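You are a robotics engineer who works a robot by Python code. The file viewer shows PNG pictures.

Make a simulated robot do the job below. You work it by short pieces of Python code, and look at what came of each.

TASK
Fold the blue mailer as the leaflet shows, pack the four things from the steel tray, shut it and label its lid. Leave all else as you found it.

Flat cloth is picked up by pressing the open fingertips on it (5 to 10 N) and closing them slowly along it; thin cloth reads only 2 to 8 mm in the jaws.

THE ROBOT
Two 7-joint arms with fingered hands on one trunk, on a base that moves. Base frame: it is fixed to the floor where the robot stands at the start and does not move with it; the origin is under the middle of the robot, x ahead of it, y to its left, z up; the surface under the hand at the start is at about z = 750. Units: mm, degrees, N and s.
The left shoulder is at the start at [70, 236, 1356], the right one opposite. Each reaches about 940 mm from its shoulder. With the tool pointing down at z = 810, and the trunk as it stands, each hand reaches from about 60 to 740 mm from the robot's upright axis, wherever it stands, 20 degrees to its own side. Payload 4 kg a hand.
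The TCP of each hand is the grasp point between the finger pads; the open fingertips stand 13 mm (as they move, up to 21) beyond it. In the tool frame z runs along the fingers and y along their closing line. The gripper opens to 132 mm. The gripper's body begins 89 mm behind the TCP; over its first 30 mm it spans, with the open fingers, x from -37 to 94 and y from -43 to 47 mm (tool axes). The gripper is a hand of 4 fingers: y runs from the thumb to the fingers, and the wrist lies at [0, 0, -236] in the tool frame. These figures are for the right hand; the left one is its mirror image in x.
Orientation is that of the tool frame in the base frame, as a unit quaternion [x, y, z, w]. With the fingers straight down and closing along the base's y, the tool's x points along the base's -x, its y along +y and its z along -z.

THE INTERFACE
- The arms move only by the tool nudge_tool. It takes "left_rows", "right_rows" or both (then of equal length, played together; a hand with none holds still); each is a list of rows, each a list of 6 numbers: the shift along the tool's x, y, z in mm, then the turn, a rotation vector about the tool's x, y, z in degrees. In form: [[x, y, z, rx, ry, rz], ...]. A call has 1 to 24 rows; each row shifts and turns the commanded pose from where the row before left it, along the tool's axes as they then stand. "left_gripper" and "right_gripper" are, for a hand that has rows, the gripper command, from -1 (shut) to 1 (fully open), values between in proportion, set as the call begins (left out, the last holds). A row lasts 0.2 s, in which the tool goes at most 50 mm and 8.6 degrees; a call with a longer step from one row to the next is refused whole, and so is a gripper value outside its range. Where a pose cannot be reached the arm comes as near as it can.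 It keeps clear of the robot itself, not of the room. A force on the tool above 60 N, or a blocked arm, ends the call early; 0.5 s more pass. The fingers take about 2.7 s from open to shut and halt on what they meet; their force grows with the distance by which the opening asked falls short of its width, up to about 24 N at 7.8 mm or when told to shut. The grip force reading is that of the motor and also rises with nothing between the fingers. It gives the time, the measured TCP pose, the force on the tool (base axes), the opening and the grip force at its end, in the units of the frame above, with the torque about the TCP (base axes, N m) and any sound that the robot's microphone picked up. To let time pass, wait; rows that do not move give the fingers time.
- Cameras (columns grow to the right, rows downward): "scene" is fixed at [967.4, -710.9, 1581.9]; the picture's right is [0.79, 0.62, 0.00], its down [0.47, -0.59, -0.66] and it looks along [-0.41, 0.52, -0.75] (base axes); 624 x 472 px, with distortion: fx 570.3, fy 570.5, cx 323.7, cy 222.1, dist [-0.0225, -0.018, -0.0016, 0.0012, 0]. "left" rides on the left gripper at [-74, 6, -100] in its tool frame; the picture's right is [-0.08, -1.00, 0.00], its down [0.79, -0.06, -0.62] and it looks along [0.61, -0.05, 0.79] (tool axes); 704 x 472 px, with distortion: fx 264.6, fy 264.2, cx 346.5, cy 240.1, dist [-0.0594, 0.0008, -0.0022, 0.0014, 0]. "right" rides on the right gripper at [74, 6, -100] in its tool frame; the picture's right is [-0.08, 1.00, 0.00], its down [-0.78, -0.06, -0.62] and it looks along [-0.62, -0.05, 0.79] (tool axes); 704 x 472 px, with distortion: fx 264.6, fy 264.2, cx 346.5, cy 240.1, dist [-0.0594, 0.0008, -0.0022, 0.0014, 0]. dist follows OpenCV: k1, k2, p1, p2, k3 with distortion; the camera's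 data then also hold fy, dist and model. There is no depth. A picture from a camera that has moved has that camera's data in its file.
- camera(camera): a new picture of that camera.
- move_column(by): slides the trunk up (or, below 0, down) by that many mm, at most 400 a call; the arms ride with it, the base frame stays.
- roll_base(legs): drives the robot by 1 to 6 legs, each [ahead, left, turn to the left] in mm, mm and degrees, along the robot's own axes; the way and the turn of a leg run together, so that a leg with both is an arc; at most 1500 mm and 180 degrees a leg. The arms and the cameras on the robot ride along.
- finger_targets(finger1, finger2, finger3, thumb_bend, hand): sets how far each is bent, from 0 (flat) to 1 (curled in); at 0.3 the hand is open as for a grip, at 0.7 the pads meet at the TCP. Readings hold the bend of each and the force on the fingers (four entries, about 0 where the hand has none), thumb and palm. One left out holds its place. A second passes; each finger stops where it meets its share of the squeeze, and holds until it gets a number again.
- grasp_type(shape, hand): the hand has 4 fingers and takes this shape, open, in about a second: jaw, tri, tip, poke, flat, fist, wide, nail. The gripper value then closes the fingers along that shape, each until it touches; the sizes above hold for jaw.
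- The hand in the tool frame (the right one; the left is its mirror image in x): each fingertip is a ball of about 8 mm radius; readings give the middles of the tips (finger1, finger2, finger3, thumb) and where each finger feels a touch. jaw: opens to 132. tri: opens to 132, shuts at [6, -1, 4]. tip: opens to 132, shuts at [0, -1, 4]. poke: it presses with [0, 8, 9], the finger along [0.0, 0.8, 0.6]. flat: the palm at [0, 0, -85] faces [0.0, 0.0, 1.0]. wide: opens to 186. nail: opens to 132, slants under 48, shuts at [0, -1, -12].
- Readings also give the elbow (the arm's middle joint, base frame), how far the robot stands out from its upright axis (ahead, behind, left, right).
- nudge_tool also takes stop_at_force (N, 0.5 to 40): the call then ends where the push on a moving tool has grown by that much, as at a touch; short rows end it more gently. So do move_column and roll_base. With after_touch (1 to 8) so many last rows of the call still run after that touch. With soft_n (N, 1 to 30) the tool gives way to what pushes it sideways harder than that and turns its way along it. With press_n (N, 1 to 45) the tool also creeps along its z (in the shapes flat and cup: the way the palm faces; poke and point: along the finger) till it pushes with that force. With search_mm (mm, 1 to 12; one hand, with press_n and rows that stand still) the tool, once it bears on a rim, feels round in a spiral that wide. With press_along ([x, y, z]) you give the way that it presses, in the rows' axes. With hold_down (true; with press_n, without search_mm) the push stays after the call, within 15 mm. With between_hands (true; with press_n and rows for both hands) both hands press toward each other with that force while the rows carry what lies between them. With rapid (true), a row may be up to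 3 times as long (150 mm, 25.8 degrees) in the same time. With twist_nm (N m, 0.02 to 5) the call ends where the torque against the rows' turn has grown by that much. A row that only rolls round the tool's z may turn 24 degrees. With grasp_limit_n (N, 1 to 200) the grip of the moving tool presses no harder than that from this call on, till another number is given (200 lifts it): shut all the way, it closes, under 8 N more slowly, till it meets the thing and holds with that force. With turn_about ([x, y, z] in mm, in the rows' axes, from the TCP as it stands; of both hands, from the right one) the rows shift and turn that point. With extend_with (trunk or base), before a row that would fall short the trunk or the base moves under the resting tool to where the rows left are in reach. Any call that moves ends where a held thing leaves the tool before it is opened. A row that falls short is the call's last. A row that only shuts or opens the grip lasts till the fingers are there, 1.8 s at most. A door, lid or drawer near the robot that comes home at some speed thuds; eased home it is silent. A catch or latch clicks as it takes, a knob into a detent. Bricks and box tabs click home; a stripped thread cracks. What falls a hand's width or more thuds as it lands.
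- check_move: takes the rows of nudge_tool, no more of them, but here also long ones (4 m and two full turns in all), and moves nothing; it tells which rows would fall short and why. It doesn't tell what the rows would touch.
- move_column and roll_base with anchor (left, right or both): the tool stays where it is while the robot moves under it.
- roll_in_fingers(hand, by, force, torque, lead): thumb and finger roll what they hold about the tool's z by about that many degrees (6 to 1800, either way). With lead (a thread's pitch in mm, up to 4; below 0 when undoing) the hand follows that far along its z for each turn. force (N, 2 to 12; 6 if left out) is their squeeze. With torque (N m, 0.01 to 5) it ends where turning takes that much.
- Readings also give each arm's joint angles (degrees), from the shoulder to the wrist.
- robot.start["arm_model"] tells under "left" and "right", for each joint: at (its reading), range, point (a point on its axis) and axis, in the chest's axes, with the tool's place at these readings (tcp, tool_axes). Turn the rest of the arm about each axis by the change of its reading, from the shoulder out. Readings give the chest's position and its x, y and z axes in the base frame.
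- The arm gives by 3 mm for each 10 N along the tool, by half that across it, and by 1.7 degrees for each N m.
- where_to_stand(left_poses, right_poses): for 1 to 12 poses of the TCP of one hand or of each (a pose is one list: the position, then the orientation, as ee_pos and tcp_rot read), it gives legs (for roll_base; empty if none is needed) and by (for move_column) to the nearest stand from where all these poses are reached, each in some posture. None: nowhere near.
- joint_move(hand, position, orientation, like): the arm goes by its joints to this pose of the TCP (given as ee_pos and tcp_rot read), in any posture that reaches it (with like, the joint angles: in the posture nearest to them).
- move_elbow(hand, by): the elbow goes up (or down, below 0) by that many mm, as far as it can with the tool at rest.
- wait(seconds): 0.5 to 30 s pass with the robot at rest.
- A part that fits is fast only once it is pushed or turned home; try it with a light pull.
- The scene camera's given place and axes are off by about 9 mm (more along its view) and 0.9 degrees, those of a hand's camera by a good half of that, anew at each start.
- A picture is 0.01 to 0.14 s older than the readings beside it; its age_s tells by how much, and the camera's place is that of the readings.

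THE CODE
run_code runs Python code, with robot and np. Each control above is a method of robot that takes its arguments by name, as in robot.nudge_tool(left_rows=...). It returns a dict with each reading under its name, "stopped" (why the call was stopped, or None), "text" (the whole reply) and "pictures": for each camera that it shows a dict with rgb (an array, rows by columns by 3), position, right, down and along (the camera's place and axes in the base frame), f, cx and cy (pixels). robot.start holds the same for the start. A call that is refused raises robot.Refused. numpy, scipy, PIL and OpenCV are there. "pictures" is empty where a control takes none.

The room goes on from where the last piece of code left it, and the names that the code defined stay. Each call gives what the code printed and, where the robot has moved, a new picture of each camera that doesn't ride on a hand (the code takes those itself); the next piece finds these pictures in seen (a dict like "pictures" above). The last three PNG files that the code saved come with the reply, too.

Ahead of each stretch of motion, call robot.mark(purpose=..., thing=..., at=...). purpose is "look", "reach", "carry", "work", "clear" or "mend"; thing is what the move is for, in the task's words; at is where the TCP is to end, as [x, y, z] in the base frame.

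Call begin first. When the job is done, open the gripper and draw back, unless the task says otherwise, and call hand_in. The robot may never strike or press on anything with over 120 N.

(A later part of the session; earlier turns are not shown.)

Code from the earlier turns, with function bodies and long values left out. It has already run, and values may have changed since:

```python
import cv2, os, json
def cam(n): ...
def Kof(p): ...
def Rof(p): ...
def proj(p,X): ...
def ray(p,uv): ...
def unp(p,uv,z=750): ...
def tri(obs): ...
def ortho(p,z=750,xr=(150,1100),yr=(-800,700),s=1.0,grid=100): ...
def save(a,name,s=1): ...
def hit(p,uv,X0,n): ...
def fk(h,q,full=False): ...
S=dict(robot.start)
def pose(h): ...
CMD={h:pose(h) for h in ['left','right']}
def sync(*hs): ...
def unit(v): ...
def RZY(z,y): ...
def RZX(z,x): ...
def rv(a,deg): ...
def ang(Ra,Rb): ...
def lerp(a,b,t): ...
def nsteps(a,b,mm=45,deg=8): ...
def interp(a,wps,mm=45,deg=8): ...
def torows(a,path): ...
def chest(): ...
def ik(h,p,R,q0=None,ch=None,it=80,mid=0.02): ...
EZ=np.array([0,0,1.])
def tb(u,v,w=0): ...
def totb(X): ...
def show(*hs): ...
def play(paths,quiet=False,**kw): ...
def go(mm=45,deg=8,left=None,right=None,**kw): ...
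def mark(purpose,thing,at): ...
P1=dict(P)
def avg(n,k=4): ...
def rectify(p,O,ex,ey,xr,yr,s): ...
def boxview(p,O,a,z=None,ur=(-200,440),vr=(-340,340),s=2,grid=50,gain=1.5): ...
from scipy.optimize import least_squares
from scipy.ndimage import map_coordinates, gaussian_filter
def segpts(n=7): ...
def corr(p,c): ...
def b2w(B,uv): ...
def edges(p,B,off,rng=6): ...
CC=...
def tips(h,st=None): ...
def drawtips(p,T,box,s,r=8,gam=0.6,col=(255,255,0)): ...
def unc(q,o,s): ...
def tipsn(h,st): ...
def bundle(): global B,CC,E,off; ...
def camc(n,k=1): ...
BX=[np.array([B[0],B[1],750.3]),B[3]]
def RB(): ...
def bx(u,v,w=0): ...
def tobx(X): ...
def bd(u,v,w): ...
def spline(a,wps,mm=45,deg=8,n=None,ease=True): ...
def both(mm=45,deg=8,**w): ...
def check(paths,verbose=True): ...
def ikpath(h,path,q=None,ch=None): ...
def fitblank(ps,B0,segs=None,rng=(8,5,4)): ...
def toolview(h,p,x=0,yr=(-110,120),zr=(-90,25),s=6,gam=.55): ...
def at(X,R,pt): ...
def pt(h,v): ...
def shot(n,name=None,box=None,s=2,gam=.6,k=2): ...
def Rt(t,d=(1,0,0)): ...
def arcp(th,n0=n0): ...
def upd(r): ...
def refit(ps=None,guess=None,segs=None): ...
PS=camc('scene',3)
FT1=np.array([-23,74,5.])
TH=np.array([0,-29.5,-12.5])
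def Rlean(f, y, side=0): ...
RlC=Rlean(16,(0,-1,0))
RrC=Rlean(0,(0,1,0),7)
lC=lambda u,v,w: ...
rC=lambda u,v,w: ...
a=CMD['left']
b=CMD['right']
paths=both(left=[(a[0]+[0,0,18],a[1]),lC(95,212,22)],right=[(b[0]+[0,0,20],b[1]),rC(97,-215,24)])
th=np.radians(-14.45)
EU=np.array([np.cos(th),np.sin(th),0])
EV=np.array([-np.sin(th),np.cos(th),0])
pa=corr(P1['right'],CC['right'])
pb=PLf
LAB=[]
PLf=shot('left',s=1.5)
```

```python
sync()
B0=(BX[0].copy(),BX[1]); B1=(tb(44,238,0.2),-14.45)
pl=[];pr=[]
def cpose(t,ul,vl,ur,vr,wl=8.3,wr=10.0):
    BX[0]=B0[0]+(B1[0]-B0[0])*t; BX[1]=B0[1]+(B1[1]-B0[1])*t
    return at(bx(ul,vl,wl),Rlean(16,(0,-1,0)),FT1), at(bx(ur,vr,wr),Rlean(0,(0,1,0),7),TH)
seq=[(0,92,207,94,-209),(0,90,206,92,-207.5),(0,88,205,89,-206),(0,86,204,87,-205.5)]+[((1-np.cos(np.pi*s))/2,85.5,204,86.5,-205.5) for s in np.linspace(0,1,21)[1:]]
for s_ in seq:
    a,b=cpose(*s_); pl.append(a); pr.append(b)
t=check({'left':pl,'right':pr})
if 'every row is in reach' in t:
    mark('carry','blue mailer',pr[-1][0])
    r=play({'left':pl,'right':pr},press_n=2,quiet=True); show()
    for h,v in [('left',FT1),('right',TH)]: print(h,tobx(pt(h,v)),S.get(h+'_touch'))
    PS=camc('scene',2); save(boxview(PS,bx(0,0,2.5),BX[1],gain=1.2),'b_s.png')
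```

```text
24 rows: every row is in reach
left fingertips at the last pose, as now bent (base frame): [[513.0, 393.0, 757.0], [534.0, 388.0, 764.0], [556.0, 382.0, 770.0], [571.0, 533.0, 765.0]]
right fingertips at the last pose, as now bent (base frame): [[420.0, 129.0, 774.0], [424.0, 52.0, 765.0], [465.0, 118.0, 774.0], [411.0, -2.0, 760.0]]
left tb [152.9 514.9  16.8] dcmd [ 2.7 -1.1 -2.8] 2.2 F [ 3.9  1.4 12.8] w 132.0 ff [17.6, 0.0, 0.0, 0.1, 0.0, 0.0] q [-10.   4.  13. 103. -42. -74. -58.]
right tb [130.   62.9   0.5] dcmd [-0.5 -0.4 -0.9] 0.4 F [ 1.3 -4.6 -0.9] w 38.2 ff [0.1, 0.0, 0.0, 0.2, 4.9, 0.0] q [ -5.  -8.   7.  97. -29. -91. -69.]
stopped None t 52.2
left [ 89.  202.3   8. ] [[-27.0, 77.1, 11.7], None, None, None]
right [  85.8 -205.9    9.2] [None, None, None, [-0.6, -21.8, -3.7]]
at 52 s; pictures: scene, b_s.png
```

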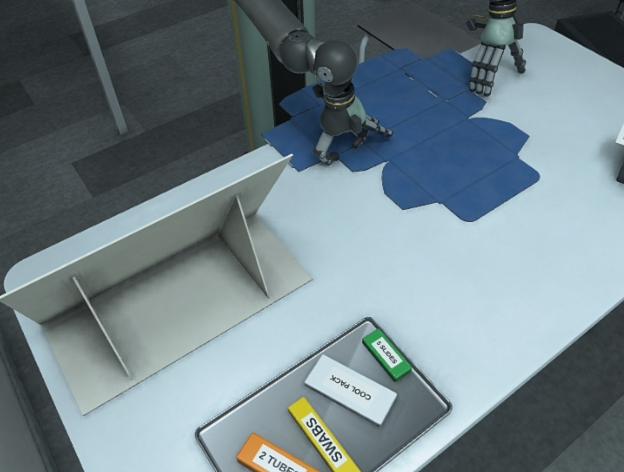

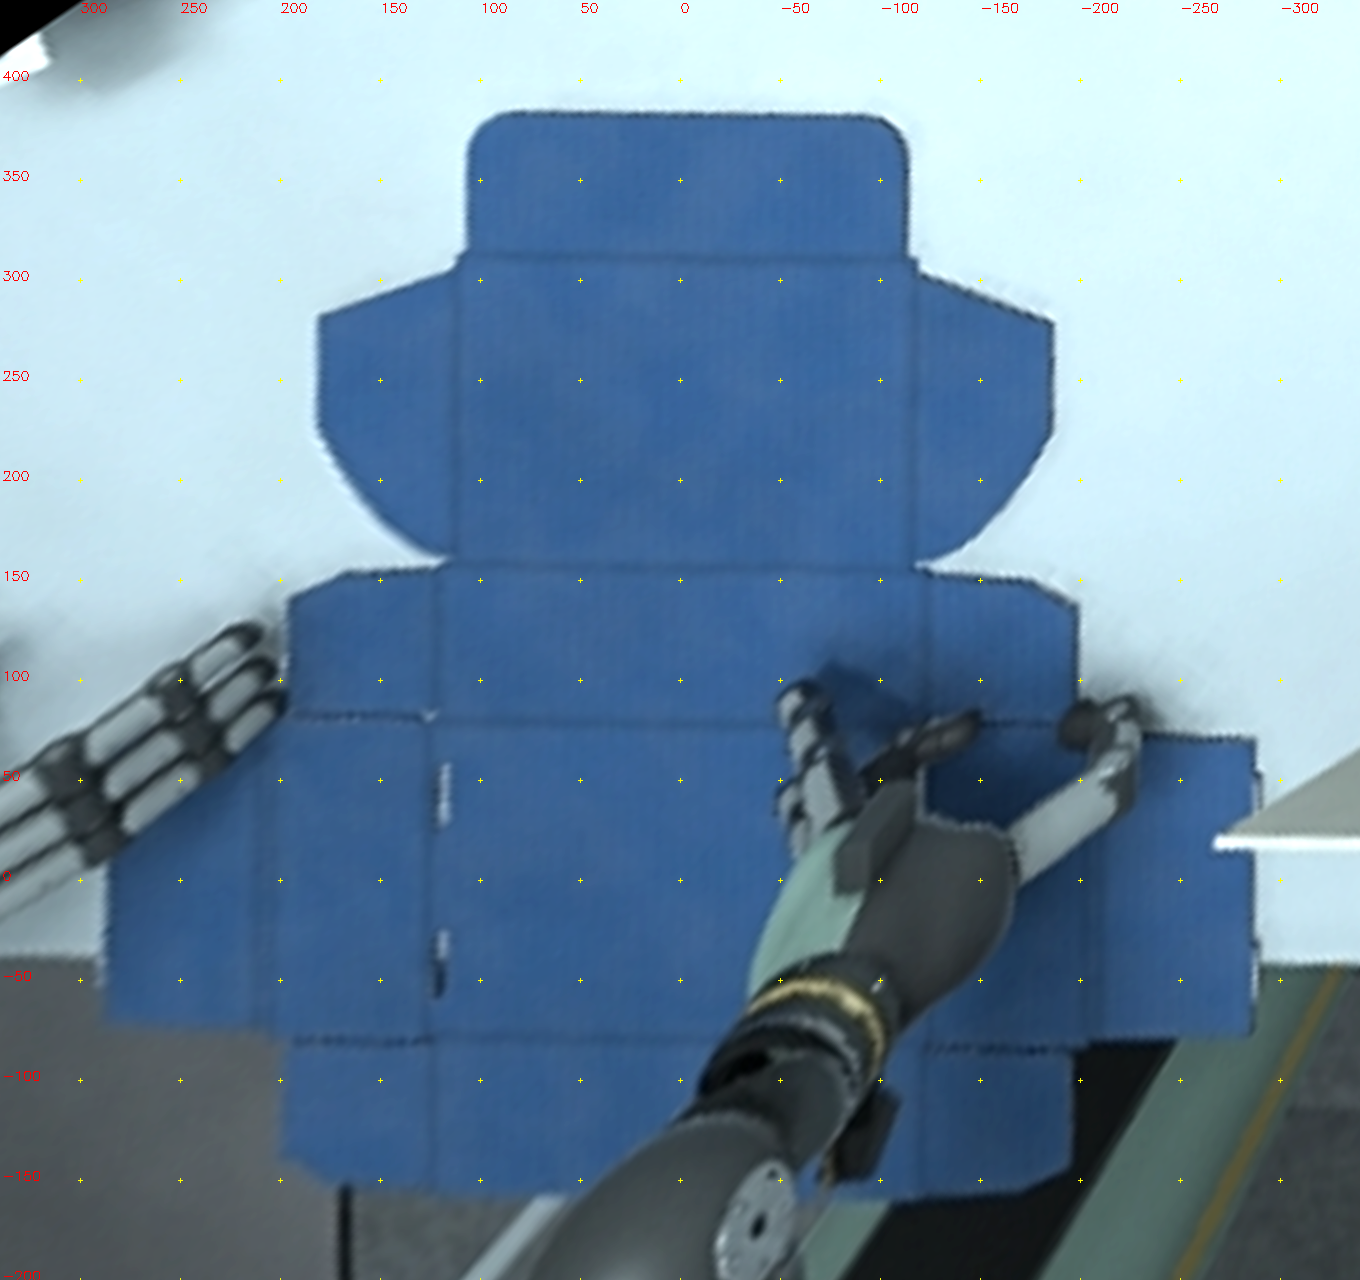

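```python
refit([PS],segs=[3,4,5,6,7,8,9,10,11,12,13])
sync()
RlH=RZY(-EZ,bd(0,-1,0)); RF=Rt(26)
a=CMD['left']; b=CMD['right']
paths=both(left=[(a[0]+[0,0,16],a[1]),(bx(40,200,40),RlH),(bx(18,140,24),RlH)],
           right=[(b[0]+[0,0,18],b[1]),at(bx(-60,-130,55),Rt(12,(0.7,0.7,0)),TH),at(bx(-176,-35,22),RF,TH),at(bx(-174,-35,-13),RF,TH)])
t=check(paths)
arc=lambda th,r=61,v=-35,R=None: at(bx(-79-r*np.cos(np.radians(th))-11.5*np.sin(np.radians(th)),v,1.5+r*np.sin(np.radians(th))-11.5*np.cos(np.radians(th))),RF if R is None else R,TH)
check({'right':paths['right']+[arc(x) for x in range(-3,131,10)]})
for q,ep,er,pts in ikpath('right',paths['right']+[arc(x) for x in range(-3,131,20)])[::3]: print(q,round(ep,1),totb(pts[3]),totb(pts[5]))
```

```text
fit [102] 0.15 [376.3 217.8 752.3 -15. ] [ 42.  237.9   2.3]
13 rows: every row is in reach
left fingertips at the last pose, as now bent (base frame): [[387.0, 287.0, 756.0], [409.0, 279.0, 757.0], [431.0, 272.0, 757.0], [449.0, 423.0, 763.0]]
right fingertips at the last pose, as now bent (base frame): [[318.0, 221.0, 793.0], [248.0, 216.0, 760.0], [307.0, 177.0, 792.0], [199.0, 229.0, 738.0]]
27 rows: every row is in reach
right fingertips at the last pose, as now bent (base frame): [[437.0, 190.0, 862.0], [367.0, 185.0, 830.0], [426.0, 146.0, 862.0], [318.0, 198.0, 808.0]]
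[ -5.6 -10.3   8.4 100.7 -27.7 -94.3 -66.9] 0.0 [-229.4   54.2  262.5] [123.   34.2 259.6]
[-20.4  -9.   -1.  115.5 -18.5 -90.2 -45.6] 0.1 [-317.2   51.   273.9] [ 39.4  63.2 278.2]
[-28.4  15.5 -28.2 124.3   0.3 -78.7  -7. ] 0.0 [-363.6  -82.4  295.2] [-58.6 108.2 278.3]
[  36.2   20.3 -133.6  118.2   83.   -85.3   31.8] 0.1 [ -47.1 -102.3  324.5] [-162.1  169.2  260.9]
[  39.1   11.1 -141.9  106.8   54.8  -89.9   86.4] 0.1 [-28.7 -50.8 323.6] [-203.9  205.   201.3]
[  43.8   14.9 -137.   114.3   54.3  -92.5   81.3] 0.0 [ -7.  -71.4 344.6] [-164.6  204.7  243.3]
[  42.5   21.6 -124.7  118.2   54.   -92.6   68.6] 0.0 [ -15.3 -107.   349.4] [-113.   204.2  277.7]
at 52 s; pictures: scene
```

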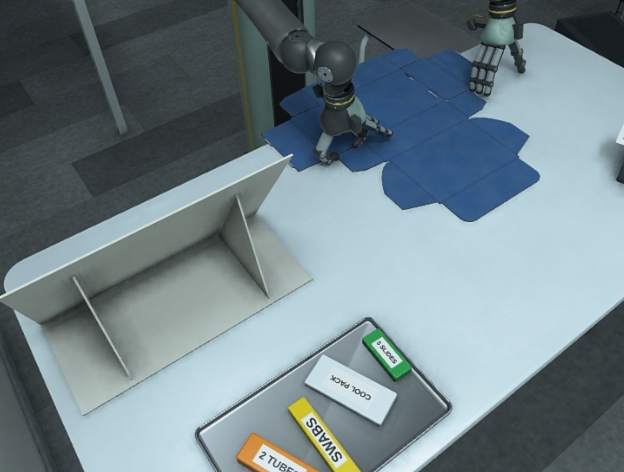

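```python
sd=lambda x: np.sin(np.radians(x)); cd=lambda x: np.cos(np.radians(x))
FL=np.array([0,37,10.])   # middle fingertip, jaw about 60 open
def Rback(th,psi,dl):
    z=np.array([np.tan(np.radians(psi)),-1,-np.tan(np.radians(dl))]); return RZY(bd(*z),bd(sd(th),0,-cd(th)))
def backp(th,r=122,v=122,o=9.5):
    k=min(1,th/90); R=Rback(th,12-5*k,9+10*k)
    return at(bx(79+r*cd(th)+o*sd(th),v,1.5+r*sd(th)-o*cd(th)),R,FL)
R0=Rback(10,12,9)
preL=at(bx(190,222,29),R0,FL); inL=at(bx(200,122,29),R0,FL)
RS=Rlean(10,(0,1,0)); MID=np.array([0,0,12.5])
sync(); a=CMD['left']; b=CMD['right']
paths=both(left=[(a[0]+[0,0,22],a[1]),(bx(150,270,70),lerp(a,preL,.5)[1]),preL],right=[(b[0]+[0,0,20],b[1]),at(bx(-20,-100,40),RS,MID),at(bx(-88,-20,12),RS,MID)])
check(paths)
full=paths['left']+interp(preL,[inL])+[backp(t) for t in range(15,126,10)]
check({'left':full})
for q,ep,er,pts in ikpath('left',full)[::3]: print(q,round(ep,1),round(er,1),totb(pts[3]),totb(pts[5]))
for p_,R_ in paths['left']: print(tobx(p_+R_@[0,74,5])[2].round(),tobx(p_+R_@[0,-76,5])[2].round(),tobx(p_+R_@[-90,6,-100]).round(),end=' | ')
RH=Rlean(25,(0,1,0)); print(); check({'right':paths['right']+interp(paths['right'][-1],[at(bx(-25,-20,3),RH,MID)])})
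```

```text
22 rows: every row is in reach
left fingertips at the last pose, as now bent (base frame): [[646.0, 390.0, 743.0], [624.0, 393.0, 737.0], [601.0, 395.0, 733.0], [596.0, 368.0, 882.0]]
right fingertips at the last pose, as now bent (base frame): [[286.0, 327.0, 781.0], [289.0, 249.0, 785.0], [329.0, 315.0, 789.0], [274.0, 196.0, 787.0]]
37 rows: left hand would fall short: row 20, 21, 22, 23, 24 (row 20: joint 3, 7 at its end (1 is at the shoulder); short by 14.0 mm and 7.0 degrees; another posture of the arm reaches the last pose; with extend_with the robot looks for a place from which the rows are in reach)
left fingertips at the last pose, as now bent (base frame): [[436.0, 317.0, 885.0], [452.0, 322.0, 869.0], [466.0, 327.0, 851.0], [335.0, 372.0, 788.0]]
[-10.6   2.1  15.8 106.7 -46.5 -74.3 -59.6] 0.0 0.0 [-262.4  488.7  260.4] [ 76.3 522.2 265.8]
[-20.7  17.5   4.7 112.1 -31.2 -52.3 -72.4] 0.0 0.0 [-315.8  573.9  286.4] [ 31.3 532.2 255.3]
[-25.1  24.1   1.9 109.4 -22.9 -29.9 -91.1] 0.0 0.0 [-334.6  610.1  306.9] [  7.3 558.  226.6]
[ -24.1   29.5   -0.3  100.8  -22.7   -6.5 -107.4] 0.0 0.0 [-323.5  638.3  318.1] [  4.3 594.4 188.4]
[ -17.5   35.5   -6.1   88.1  -25.9   16.  -124.1] 0.0 0.0 [-284.9  666.1  325.9] [ 20.3 633.9 149.9]
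[  -3.7   40.9  -19.4   72.2  -31.6   36.5 -142.9] 0.0 0.0 [-216.9  686.9  336.2] [ 58.8 667.1 120.2]
[  18.3   42.5  -45.    52.7  -37.5   56.4 -163.8] 0.1 0.0 [-122.7  686.2  356.9] [114.9 687.4 103.8]
[  38.9   36.4  -80.4   34.7  -25.6   76.6 -171. ] 0.2 0.0 [-37.7 649.4 378.9] [180.2 689.9 102.9]
[  35.6   33.8  -72.5   46.7  -26.7   61.2 -170.6] 0.0 0.0 [-43.6 636.4 364.4] [189.4 589.8 102.8]
[  43.4   45.7  -95.7   68.7    4.6   51.3 -171. ] 0.0 0.0 [-49.4 694.7 412.6] [167.3 585.1 147.1]
[  65.1   40.7 -146.    74.    53.6   39.5 -171. ] 14.0 3.6 [  9.1 681.4 468.2] [133.  591.4 171.1]
[  48.3   31.  -146.    41.3   83.    48.3 -171. ] 62.6 12.9 [-17.3 631.9 383.6] [132.9 619.6 122.2]
[  33.2   15.1 -146.     3.    83.    48.8 -171. ] 138.9 19.9 [-64.4 541.4 308.3] [145.1 564.5  92.4]
39.0 36.0 [ -9. 277. 108.] | 42.0 46.0 [-13. 287. 103.] | 44.0 55.0 [-13. 298.  98.] | 45.0 64.0 [-10. 309.  92.] | 44.0 72.0 [ -5. 320.  86.] | 42.0 80.0 [  4. 331.  79.] | 39.0 88.0 [ 14. 342.  73.] | 36.0 95.0 [ 26. 352.  67.] | 32.0 102.0 [ 40. 362.  61.] | 27.0 109.0 [ 54. 370.  56.] | 22.0 115.0 [ 70. 378.  52.] | 17.0 120.0 [ 86. 384.  49.] | 13.0 125.0 [102. 388.  48.] | 9.0 130.0 [120. 390.  48.] | 5.0 134.0 [138. 390.  49.] | 2.0 137.0 [156. 389.  52.] | -1.0 140.0 [174. 385.  56.] | -3.0 142.0 [191. 380.  61.] | -5.0 143.0 [208. 372.  68.] | -6.0 143.0 [223. 363.  75.] | -6.0 142.0 [238. 351.  83.] | -6.0 140.0 [250. 339.  91.] | 
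24 rows: every row is in reach
right fingertips at the last pose, as now bent (base frame): [[343.0, 312.0, 764.0], [344.0, 235.0, 774.0], [383.0, 301.0, 784.0], [329.0, 182.0, 776.0]]
at 52 s; pictures: scene
```

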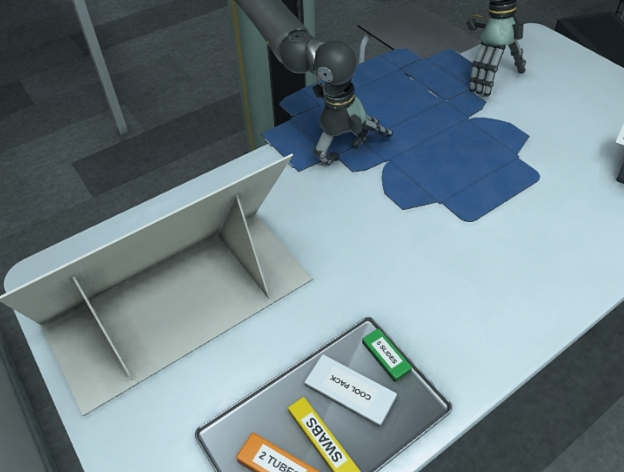

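```python
TL=np.array([0,-39,9.])
def Rback(th,psi,dl):
    z=np.array([np.tan(np.radians(psi)),-1,-np.tan(np.radians(dl))]); return RZY(bd(*z),bd(-sd(th),0,cd(th)))
def backp(th,r=128,v=118,o=11.5):
    k=min(1,th/90); R=Rback(th,12-6*k,11+13*k)
    return at(bx(79+r*cd(th)+o*sd(th),v,1.5+r*sd(th)-o*cd(th)),R,TL)
R0=Rback(10,12,12)
preL=at(bx(196,222,27),R0,TL); inL=at(bx(207,118,27),R0,TL)
paths=both(left=[(a[0]+[0,0,25],a[1]),(bx(150,260,85),lerp(a,preL,.5)[1]),preL],right=[(b[0]+[0,0,20],b[1]),at(bx(-20,-100,40),RS,MID),at(bx(-88,-20,12),RS,MID)])
check(paths)
full=paths['left']+interp(preL,[inL])+[backp(t) for t in range(15,131,10)]
check({'left':full})
for q,ep,er,pts in ikpath('left',full)[::3]: print(q,round(ep,1),round(er,1),totb(pts[3]),totb(pts[5]))
for p_,R_ in full: print(tobx(p_+R_@[0,-76,5])[2].round(),tobx(p_+R_@TL)[2].round(),tobx(p_+R_@[0,-52,-39])[2].round(),tobx(p_+R_@[-90,6,-100]).round())
```

```text
10 rows: every row is in reach
left fingertips at the last pose, as now bent (base frame): [[578.0, 361.0, 873.0], [601.0, 360.0, 879.0], [623.0, 357.0, 883.0], [630.0, 394.0, 736.0]]
right fingertips at the last pose, as now bent (base frame): [[286.0, 326.0, 781.0], [289.0, 249.0, 785.0], [329.0, 315.0, 789.0], [274.0, 196.0, 787.0]]
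25 rows: every row is in reach
left fingertips at the last pose, as now bent (base frame): [[348.0, 377.0, 781.0], [333.0, 373.0, 797.0], [319.0, 367.0, 814.0], [449.0, 317.0, 874.0]]
[ -4.   -8.8  29.6 104.8 -58.5 -81.4 -61.1] 0.0 0.0 [-225.   429.4  260.1] [ 86.4 536.1 275. ]
[  43.9  -22.   100.3   87.4  -83.  -114.   -89.8] 11.4 0.7 [ -0.7 366.6 362.8] [122.6 626.  270.6]
[  35.   -19.4   76.5   80.2    0.  -114.  -146.8] 0.5 0.1 [-28.5 381.3 334.5] [151.5 670.5 218. ]
[  40.4   -3.4   90.4   43.1    1.  -113.5 -149.3] 0.1 0.0 [ -2.4 478.7 341.7] [187.  684.4 115. ]
[  41.1  -17.1   90.2   52.7    1.4 -109.5 -149.1] 0.0 0.0 [ -4.  396.  349.8] [197.1 580.3 114.9]
[  41.4  -22.    91.8   62.7  -13.1 -114.  -163.5] 22.9 0.5 [ -7.9 367.1 356.2] [190.7 576.9 144.1]
[  41.9  -22.   101.3   61.7  -45.5 -114.  -171. ] 88.6 1.3 [ -9.8 366.5 354.7] [177.  562.3 146.8]
[  38.3  -22.   107.    57.9  -81.  -114.  -171. ] 138.8 6.8 [-28.5 365.7 339.9] [137.7 524.  140.2]
[  32.9  -22.    89.9   53.3  -83.  -114.  -171. ] 158.6 25.8 [-46.9 367.  326.6] [161.8 491.3 147.7]
37.0 37.0 82.0 [ -6. 277. 120.]
42.0 47.0 88.0 [  0. 287. 133.]
43.0 53.0 91.0 [ 10. 295. 142.]
41.0 55.0 89.0 [ 22. 301. 144.]
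36.0 55.0 83.0 [ 34. 306. 142.]
28.0 51.0 74.0 [ 43. 309. 134.]
21.0 48.0 65.0 [ 52. 311. 125.]
13.0 43.0 53.0 [ 62. 310. 112.]
3.0 36.0 40.0 [ 71. 306.  97.]
-8.0 27.0 24.0 [ 81. 301.  77.]
-8.0 27.0 24.0 [ 84. 266.  77.]
-8.0 27.0 24.0 [ 88. 231.  77.]
-8.0 27.0 24.0 [ 92. 197.  77.]
-10.0 24.0 22.0 [ 89. 199.  67.]
14.0 45.0 46.0 [ 82. 204.  74.]
38.0 65.0 69.0 [ 74. 209.  78.]
61.0 84.0 90.0 [ 67. 217.  82.]
83.0 100.0 109.0 [ 60. 224.  85.]
101.0 113.0 125.0 [ 53. 232.  87.]
117.0 122.0 137.0 [ 46. 240.  89.]
128.0 128.0 146.0 [ 39. 247.  90.]
136.0 130.0 151.0 [ 31. 252.  87.]
139.0 128.0 151.0 [ 24. 255.  82.]
138.0 122.0 147.0 [ 18. 257.  75.]
134.0 113.0 139.0 [ 14. 259.  66.]
at 52 s; pictures: scene
```

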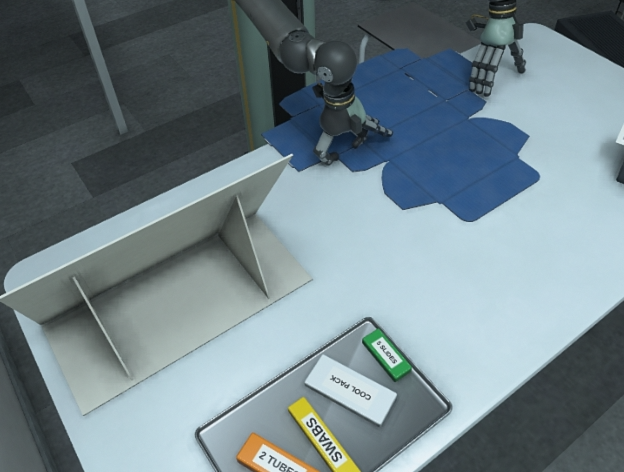

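```python
preL2=(preL[0]+[0,0,8],preL[1])
a1=(a[0]+[0,0,25],a[1]); b1=(b[0]+[0,0,32],b[1])
pl=[a1]+spline(a1,[(bx(150,260,90),lerp(a,preL,.5)[1]),preL2],n=12)
pr=[b1]+spline(b1,[at(bx(-10,-110,45),RS,MID),at(bx(-88,-20,16),RS,MID)],n=12)
mark('reach','back wall of the mailer',preL[0])
r=play({'left':pl,'right':pr},left_gripper=-0.1,right_gripper=1,quiet=True); show()
print(S['left_fingertips'],S['right_fingertips']); print(tobx(tips('left')),tobx(tips('right')))
check({'left':interp(CMD['left'],[preL,inL])+[backp(t) for t in range(15,131,8)]})
PLf=shot('left',s=1.5); save(toolview('left',PLf,0),'tv.png')
```

```text
left tb [234.2 454.7  67.8] dcmd [ 1.1 -3.  -6.8] 2.0 F [0.9 1.2 0.9] w 59.5 ff [0.0, 0.0, 0.1, 0.0, 0.0, 0.0] q [ 41.  35. -73.  33. -51.  68. -12.]
right tb [-48.6 221.3  27.4] dcmd [-0.3  2.6 -1.1] 0.4 F [ 0.6 -0.  -0.4] w 132.0 ff [0.0, 0.0, 0.0, 0.0, 0.0, 0.0] q [ -0.  24. -65. 115. -16. -89.  -7.]
stopped None t 58.3
[[-23.4, 38.1, 4.9], [-0.4, 36.7, 4.6], [22.6, 37.8, 5.4], [0.0, -38.8, 3.3]] [[23.4, 100.7, -11.1], [0.6, 73.8, 5.2], [-23.4, 101.0, -11.4], [0.7, -76.6, 3.2]]
[[163.5 200.4  98.8]
 [186.  204.5 101.5]
 [208.4 207.  106.4]
 [195.9 225.6  29.7]] [[-116.    83.1   34.5]
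 [ -90.6   56.4   22.3]
 [ -69.9   83.7   42.8]
 [ -90.2  -94.    23.6]]
19 rows: every row is in reach
left fingertips at the last pose, as now bent (base frame): [[374.0, 366.0, 795.0], [360.0, 360.0, 812.0], [344.0, 355.0, 828.0], [417.0, 332.0, 853.0]]
at 58 s; pictures: scene, left.png, tv.png
```

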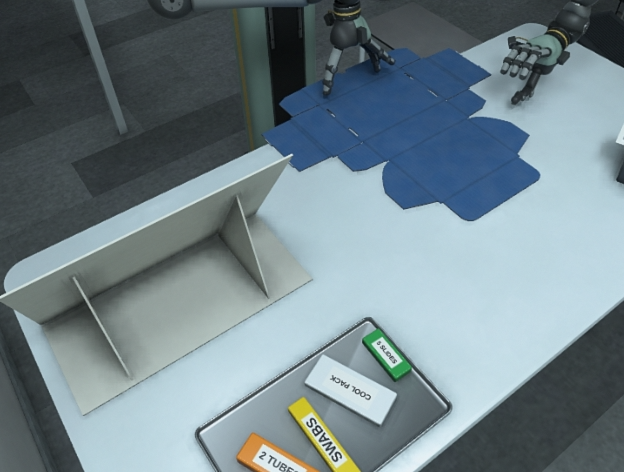

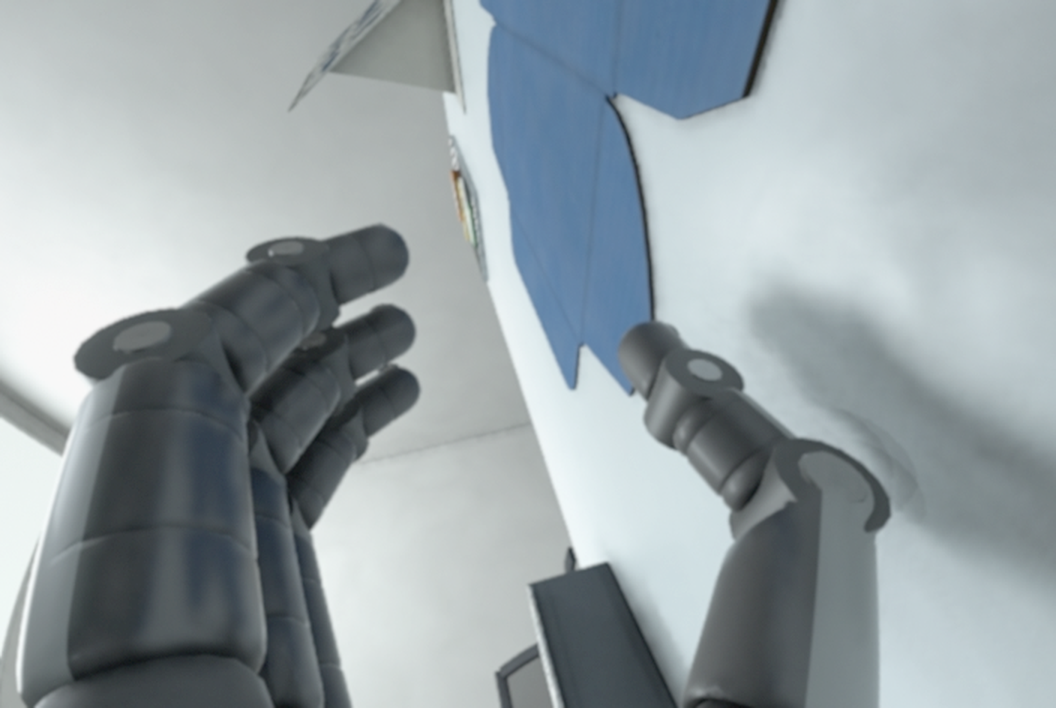

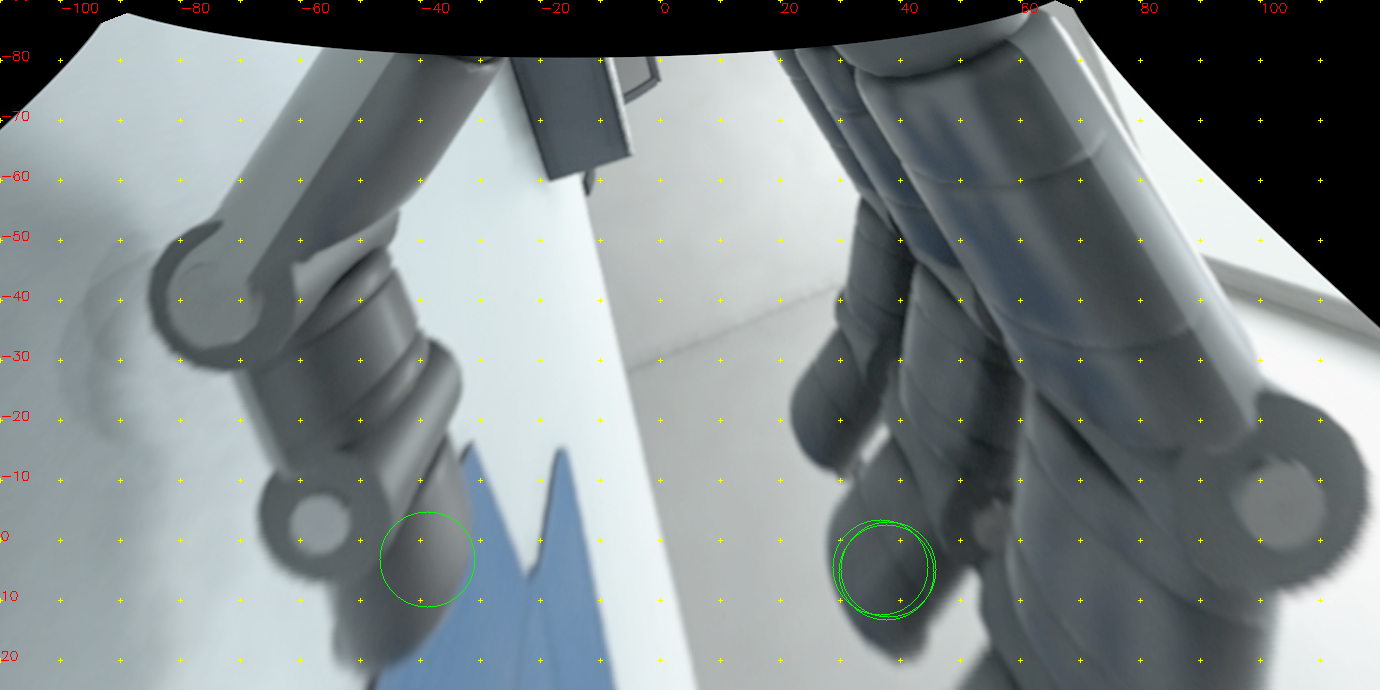

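```python
sync()
TL=np.array([0,-39,3.5])
b=CMD['right']
mark('work','blue mailer',b[0]+[0,0,-21])
r=play({'right':[(b[0]+[0,0,-d],b[1]) for d in (5,9,12,14,16,18,20,21,21,21)]},quiet=True); show()
print(tobx(tips('right')),S.get('right_touch'))
PLf=shot('left',s=1.5); PS=shot('scene',box=(250,20,580,240),s=4,gam=.8)
```

```text
left tb [234.6 454.9  67.6] dcmd [ 0.4  0.2 -0.2] 0.0 F [ 0.4  0.  -0.4] w 59.5 ff [0.0, 0.0, 0.0, 0.1, 0.1, 0.1] q [ 41.  35. -73.  33. -51.  68. -12.]
right tb [-48.3 220.3   7.8] dcmd [ 0.2 -1.   1.4] 0.2 F [-0.2  0.5  2.6] w 131.4 ff [0.1, 1.0, 0.0, 0.0, 1.5, 0.0] q [  2.  24. -68. 112. -15. -86.  -5.]
stopped None t 60.4
[[-115.9   82.1   14.9]
 [ -90.5   55.5    2.7]
 [ -69.9   82.7   23.3]
 [ -89.7  -94.9    4. ]] [None, [0.3, 74.4, 11.8], None, [-0.2, -76.2, 13.0]]
at 60 s; pictures: scene, left.png, scene.png
```

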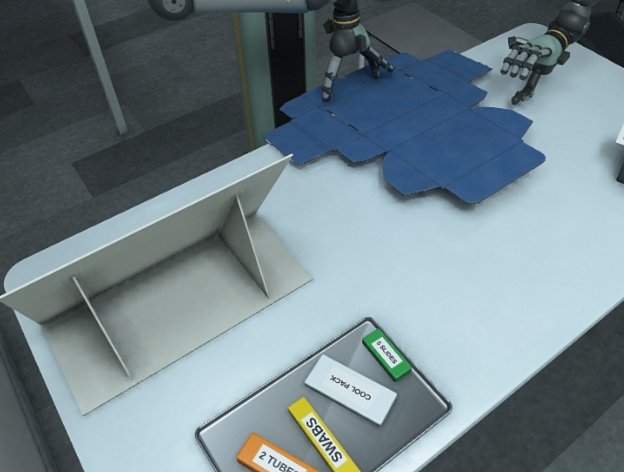

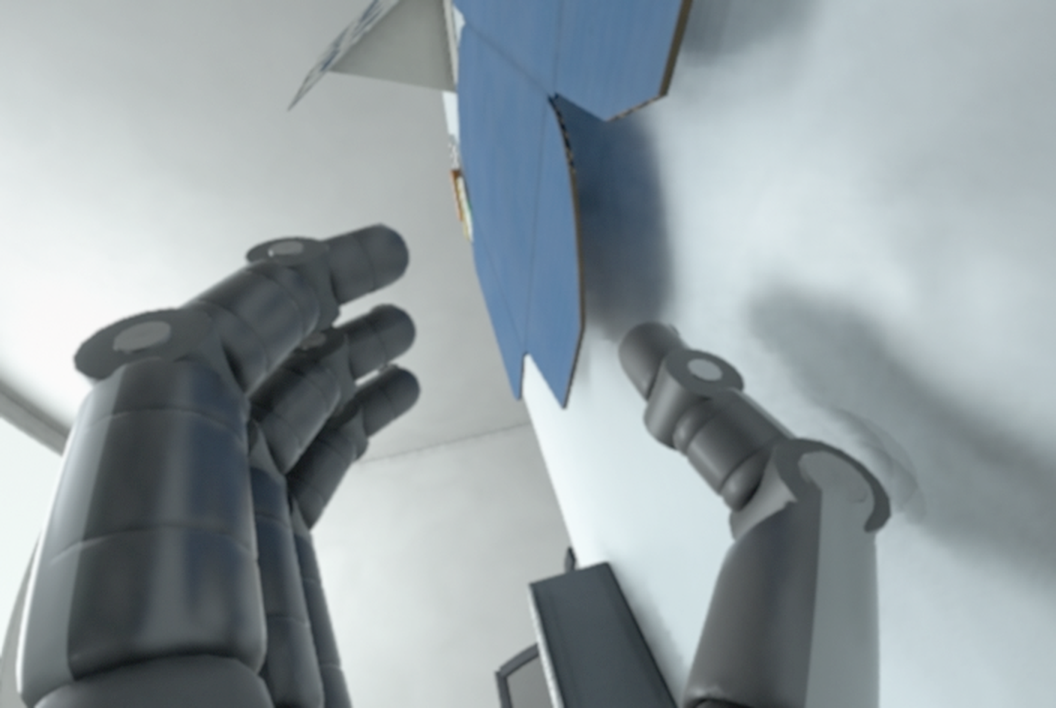

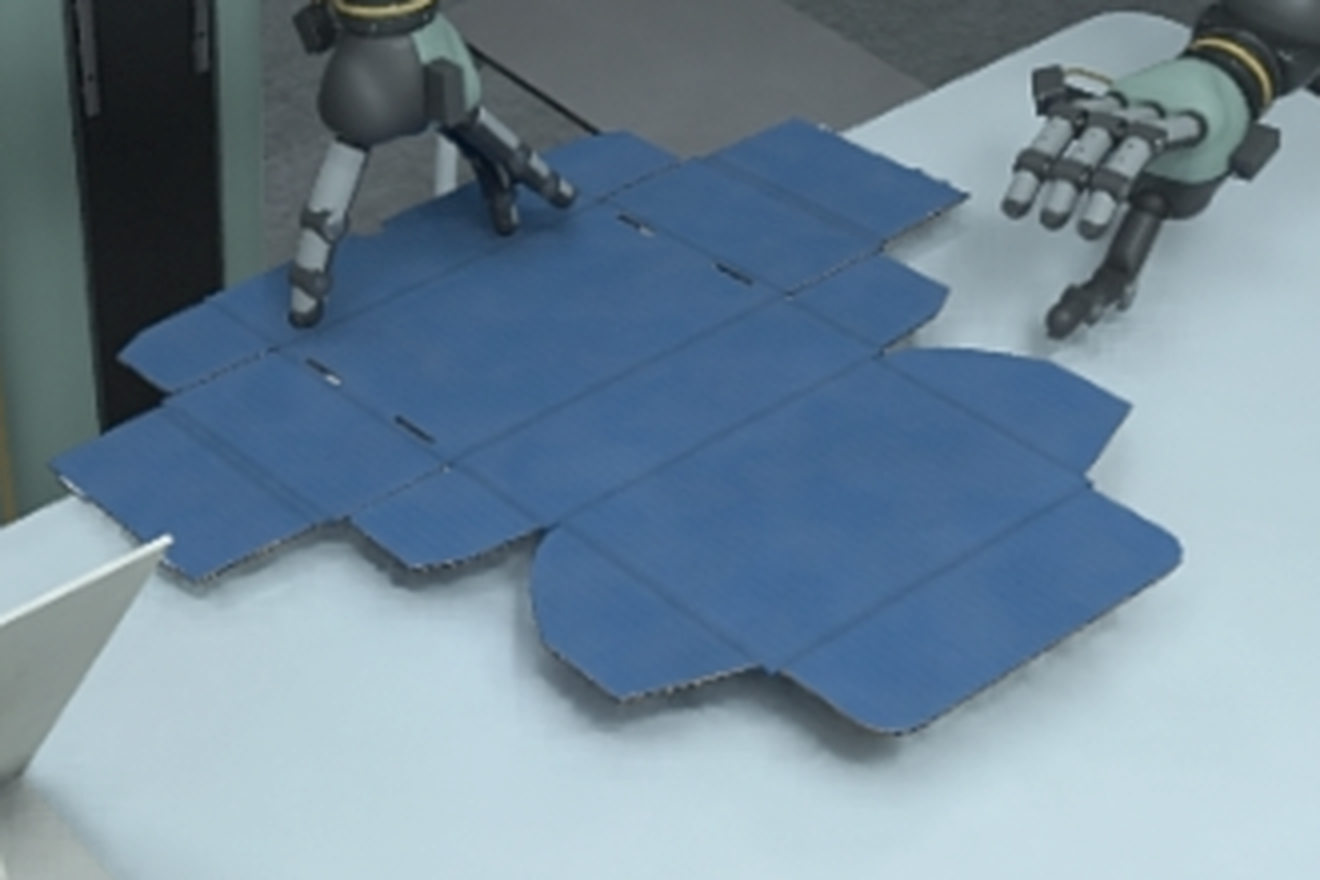

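```python
def mir(P): return [(u,-v) for u,v in P]
PAN={}
def addp(n,par,poly,h0,h1): PAN[n]=(par,np.array(poly,float),np.array(h0,float),np.array(h1,float))
addp('base',None,[(-79,-126.7),(-79,126.7),(79,126.7),(79,-126.7)],(0,0),(0,1))
addp('F','base',[(-79,-123.2),(-155.6,-123.2),(-155.6,-11),(-146,0),(-155.6,11),(-155.6,123.2),(-79,123.2)],(-79,0),(0,1))
addp('B','base',[(79,-123.2),(158,-123.2),(158,123.2),(79,123.2)],(79,0),(0,-1))
addp('lid','B',[(158,-115),(313,-115),(313,115),(158,115)],(158,0),(0,-1))
addp('tuck','lid',[(313,-110),(363,-110),(378,-104),(385.5,-88),(385.5,88),(378,104),(363,110),(313,110)],(313,0),(0,-1))
ear=[(82,123.2),(82,192),(87,197),(138.5,197),(151.5,174),(154,123.2)]
dust=[(161,115),(164,133),(178,152),(200,169),(226,183.7),(281,183.7),(305.5,115)]
for s,nm in [(1,'L'),(-1,'R')]:
    m=lambda P: [(u,v*s) for u,v in P]
    addp('eF'+nm,'F',m([(-u,v) for u,v in ear]),(0,123.2*s),(s,0)); addp('eB'+nm,'B',m(ear),(0,123.2*s),(s,0))
    addp('d'+nm,'lid',m(dust),(0,115*s),(s,0))
    addp('o'+nm,'base',m([(-80,126.7),(-80,204.7),(80,204.7),(80,126.7)]),(0,126.7*s),(s,0))
    addp('s'+nm,'o'+nm,m([(-76.6,204.7),(-76.6,212.2),(76.6,212.2),(76.6,204.7)]),(0,204.7*s),(s,0))
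    addp('i'+nm,'s'+nm,m([(-76.6,212.2),(-73.2,287.2),(73.2,287.2),(76.6,212.2)]),(0,212.2*s),(s,0))
A={n:0. for n in PAN}; A.update(pitch=0.,du=0.,dv=0.,dyaw=0.,pu=-42.,roll=0.,dw=0.)
def frames(A):
    Fm={}
    for n,(par,poly,h0,ax) in PAN.items():
        if par is None:
            Rp=rv([0,-1,0],A['pitch']); c=np.array([A['pu'],0,0]); Ry=rv(EZ,A['dyaw'])@rv([1,0,0],A['roll'])
            Fm[n]=(Ry@Rp,Ry@(c-Rp@c)+[A['du'],A['dv'],A['dw']])
        else:
            Rp,tp=Fm[par]; Rl=rv([*ax,0],A[n]); c=np.array([*h0,1.3]); Fm[n]=(Rp@Rl,Rp@(c-Rl@c)+tp)
    return Fm
def mp(n,u,v,A_=None,w=1.3,Fm=None):
    R_,t_=(Fm or frames(A_ or A))[n]; return bx(*(R_@np.array([u,v,w])+t_))
def overlay(p,A_=None,box=None,s=2,gam=.7,only=None,name=None):
    Fm=frames(A_ or A); box=box or (0,0,p['rgb'].shape[1],p['rgb'].shape[0]); x0,y0,x1,y1=box
    im=cv2.resize(((p['rgb'][y0:y1,x0:x1]/255.)**gam*255).astype(np.uint8),None,fx=s,fy=s,interpolation=cv2.INTER_CUBIC)
    for n,(par,poly,h0,ax) in PAN.items():
        if only and n not in only: continue
        pts=np.concatenate([np.linspace(poly[i],poly[(i+1)%len(poly)],max(2,int(np.linalg.norm(poly[i]-poly[(i+1)%len(poly)])/4)),endpoint=False) for i in range(len(poly))])
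        X=BX[0]+((np.c_[pts,np.full(len(pts),1.3)]@Fm[n][0].T+Fm[n][1])@RB().T)
        for q in (proj(p,X)-[x0,y0]+.5)*s-.5:
            if abs(q).max()<5000: cv2.circle(im,(int(round(q[0])),int(round(q[1]))),1,(255,220,0),-1)
    if name: save(im,name)
    return im
def fitA(obs,free,pri=30,store=True):
    """obs: (picture, panel,u,v, pixel)"""
    x0=np.array([A[k] for k in free])
    def f(x):
        A_=dict(A); A_.update(zip(free,x)); Fm=frames(A_)
        return np.concatenate([proj(p,mp(n,u,v,Fm=Fm))[0]-np.array(px) for p,n,u,v,px in obs]+[(x-x0)/pri])
    s=least_squares(f,x0); res=dict(zip(free,s.x.round(1)))
    print({k:float(v) for k,v in res.items()},'res',s.fun[:2*len(obs)])
    if store: A.update(zip(free,s.x))
    return res
U=lambda q:unc(q,(250,20),4); UL=lambda q:unc(q,(0,0),1.5)
fitA([(PS,'iL',73.2,287.2,U((968,197))),(PS,'iR',73.2,-287.2,U((197,581))),(PS,'iR',-73.2,-287.2,U((52,468))),(PS,'dL',281,183.7,U((1131,405))),(PS,'dR',281,-183.7,U((621,699))),(PS,'eBR',138.5,-197,U((413,569))),(PS,'eBL',138.5,197,U((949,290))),
 (PLf,'dL',281,183.7,UL((566,408))),(PLf,'eBL',138.5,197,UL((665,96))),(PLf,'eBL',151.5,174,UL((607,121)))],['pitch','B','lid','du','dv','dyaw'])
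print(tobx(mp('dL',207,172)),tobx(mp('dL',207,118)))
overlay(PS,box=(250,20,580,240),s=4,name='s.png'); overlay(PLf,s=1.5,name='l.png');
```

```text
{'pitch': 6.0, 'B': 3.2, 'lid': -4.3, 'du': -1.2, 'dv': 4.1, 'dyaw': 0.2} res [ 0.7  0.5 -0.3  1.2 -1.  -2.   0.6  0.3 -0.4  0.4 -0.2 -0.1  0.3 -0.   0.   1.2 -1.5 -1.3  1.6  1.1]
[203.4 176.6  30.6] [203.5 122.6  30.6]
at 60 s; pictures: s.png, l.png
```

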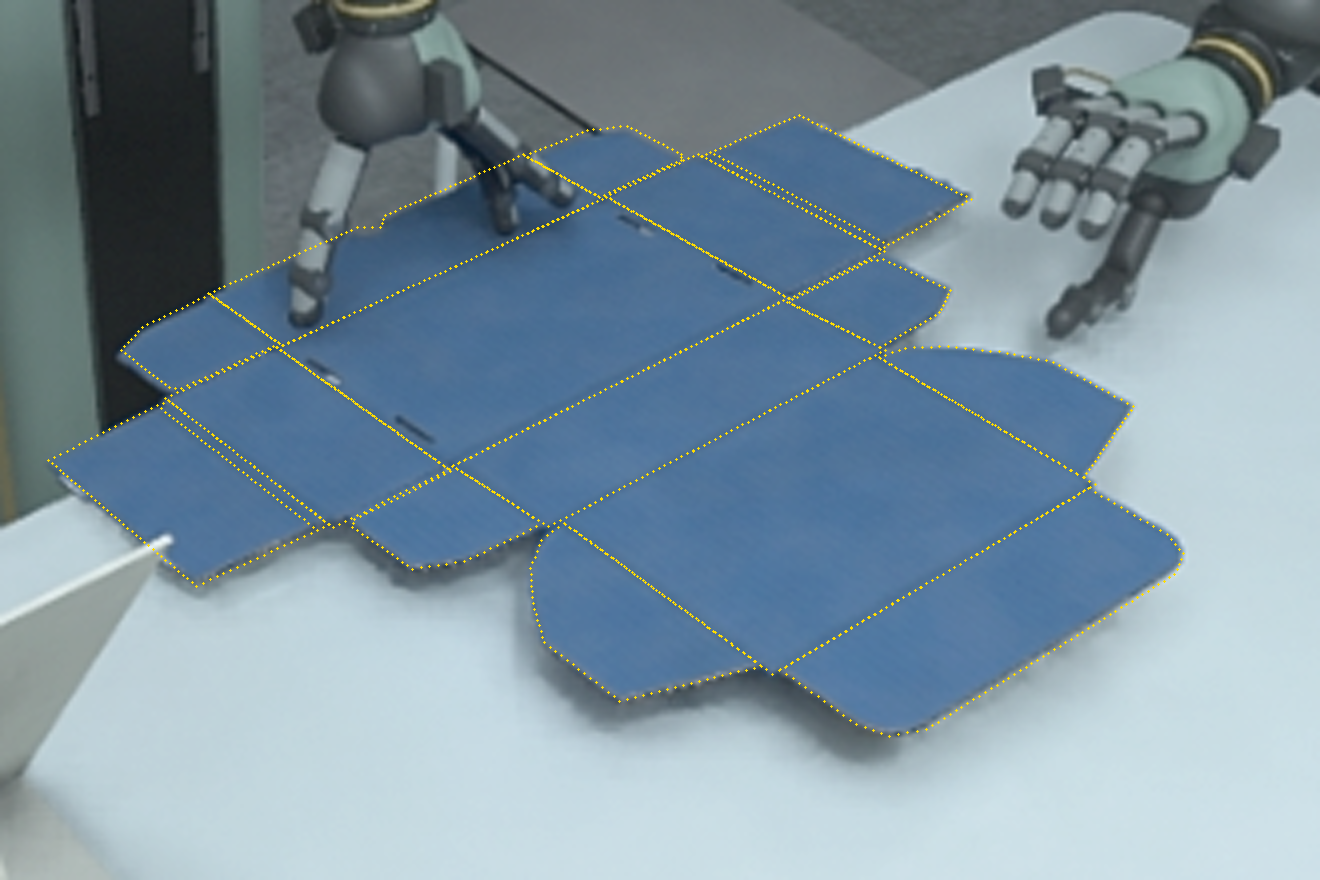

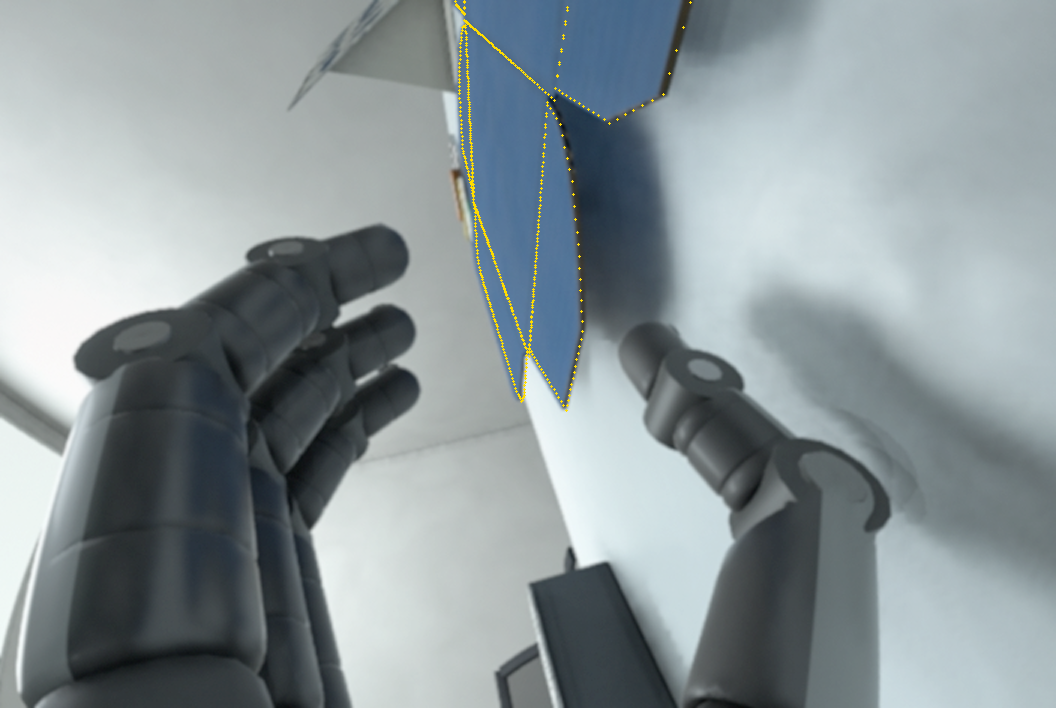

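```python
b=CMD['right']
r=play({'right':[(b[0]+[0,0,-d],b[1]) for d in (2,4,4)]},quiet=True)
PLf=camc('left')
t0=tobx(pt('left',TL)); print(t0)
R0=CMD['left'][1]
mark('reach','back wall of the mailer',at(bx(205,116,30),R0,TL)[0])
r=go(left=[at(bx(205,116,30.5),R0,TL)],mm=18,quiet=True); show(); print(tobx(pt('left',TL)),S.get('left_touch'))
PLf=shot('left',s=1.5); PS=shot('scene',box=(250,20,580,240),s=4,gam=.8)
```

```text
[196.1 225.8  29.3]
left tb [240.2 346.9  68.2] dcmd [-2.1  1.8 -0.6] 0.0 F [ 0.2 -0.5  0.9] w 59.5 ff [0.0, 0.0, 0.0, 0.1, 0.0, 0.0] q [ 32.  31. -54.  48. -52.  46. -10.]
right tb [-47.9 218.6   3. ] dcmd [ 0.7 -2.7  0.6] 0.2 F [-0.8 -0.   2.2] w 130.4 ff [0.0, 0.6, 0.0, 0.0, 1.8, 0.0] q [  2.  24. -68. 111. -15. -85.  -4.]
stopped None t 63.8
[202.9 117.7  29.9] None
at 64 s; pictures: scene, left.png, scene.png
```

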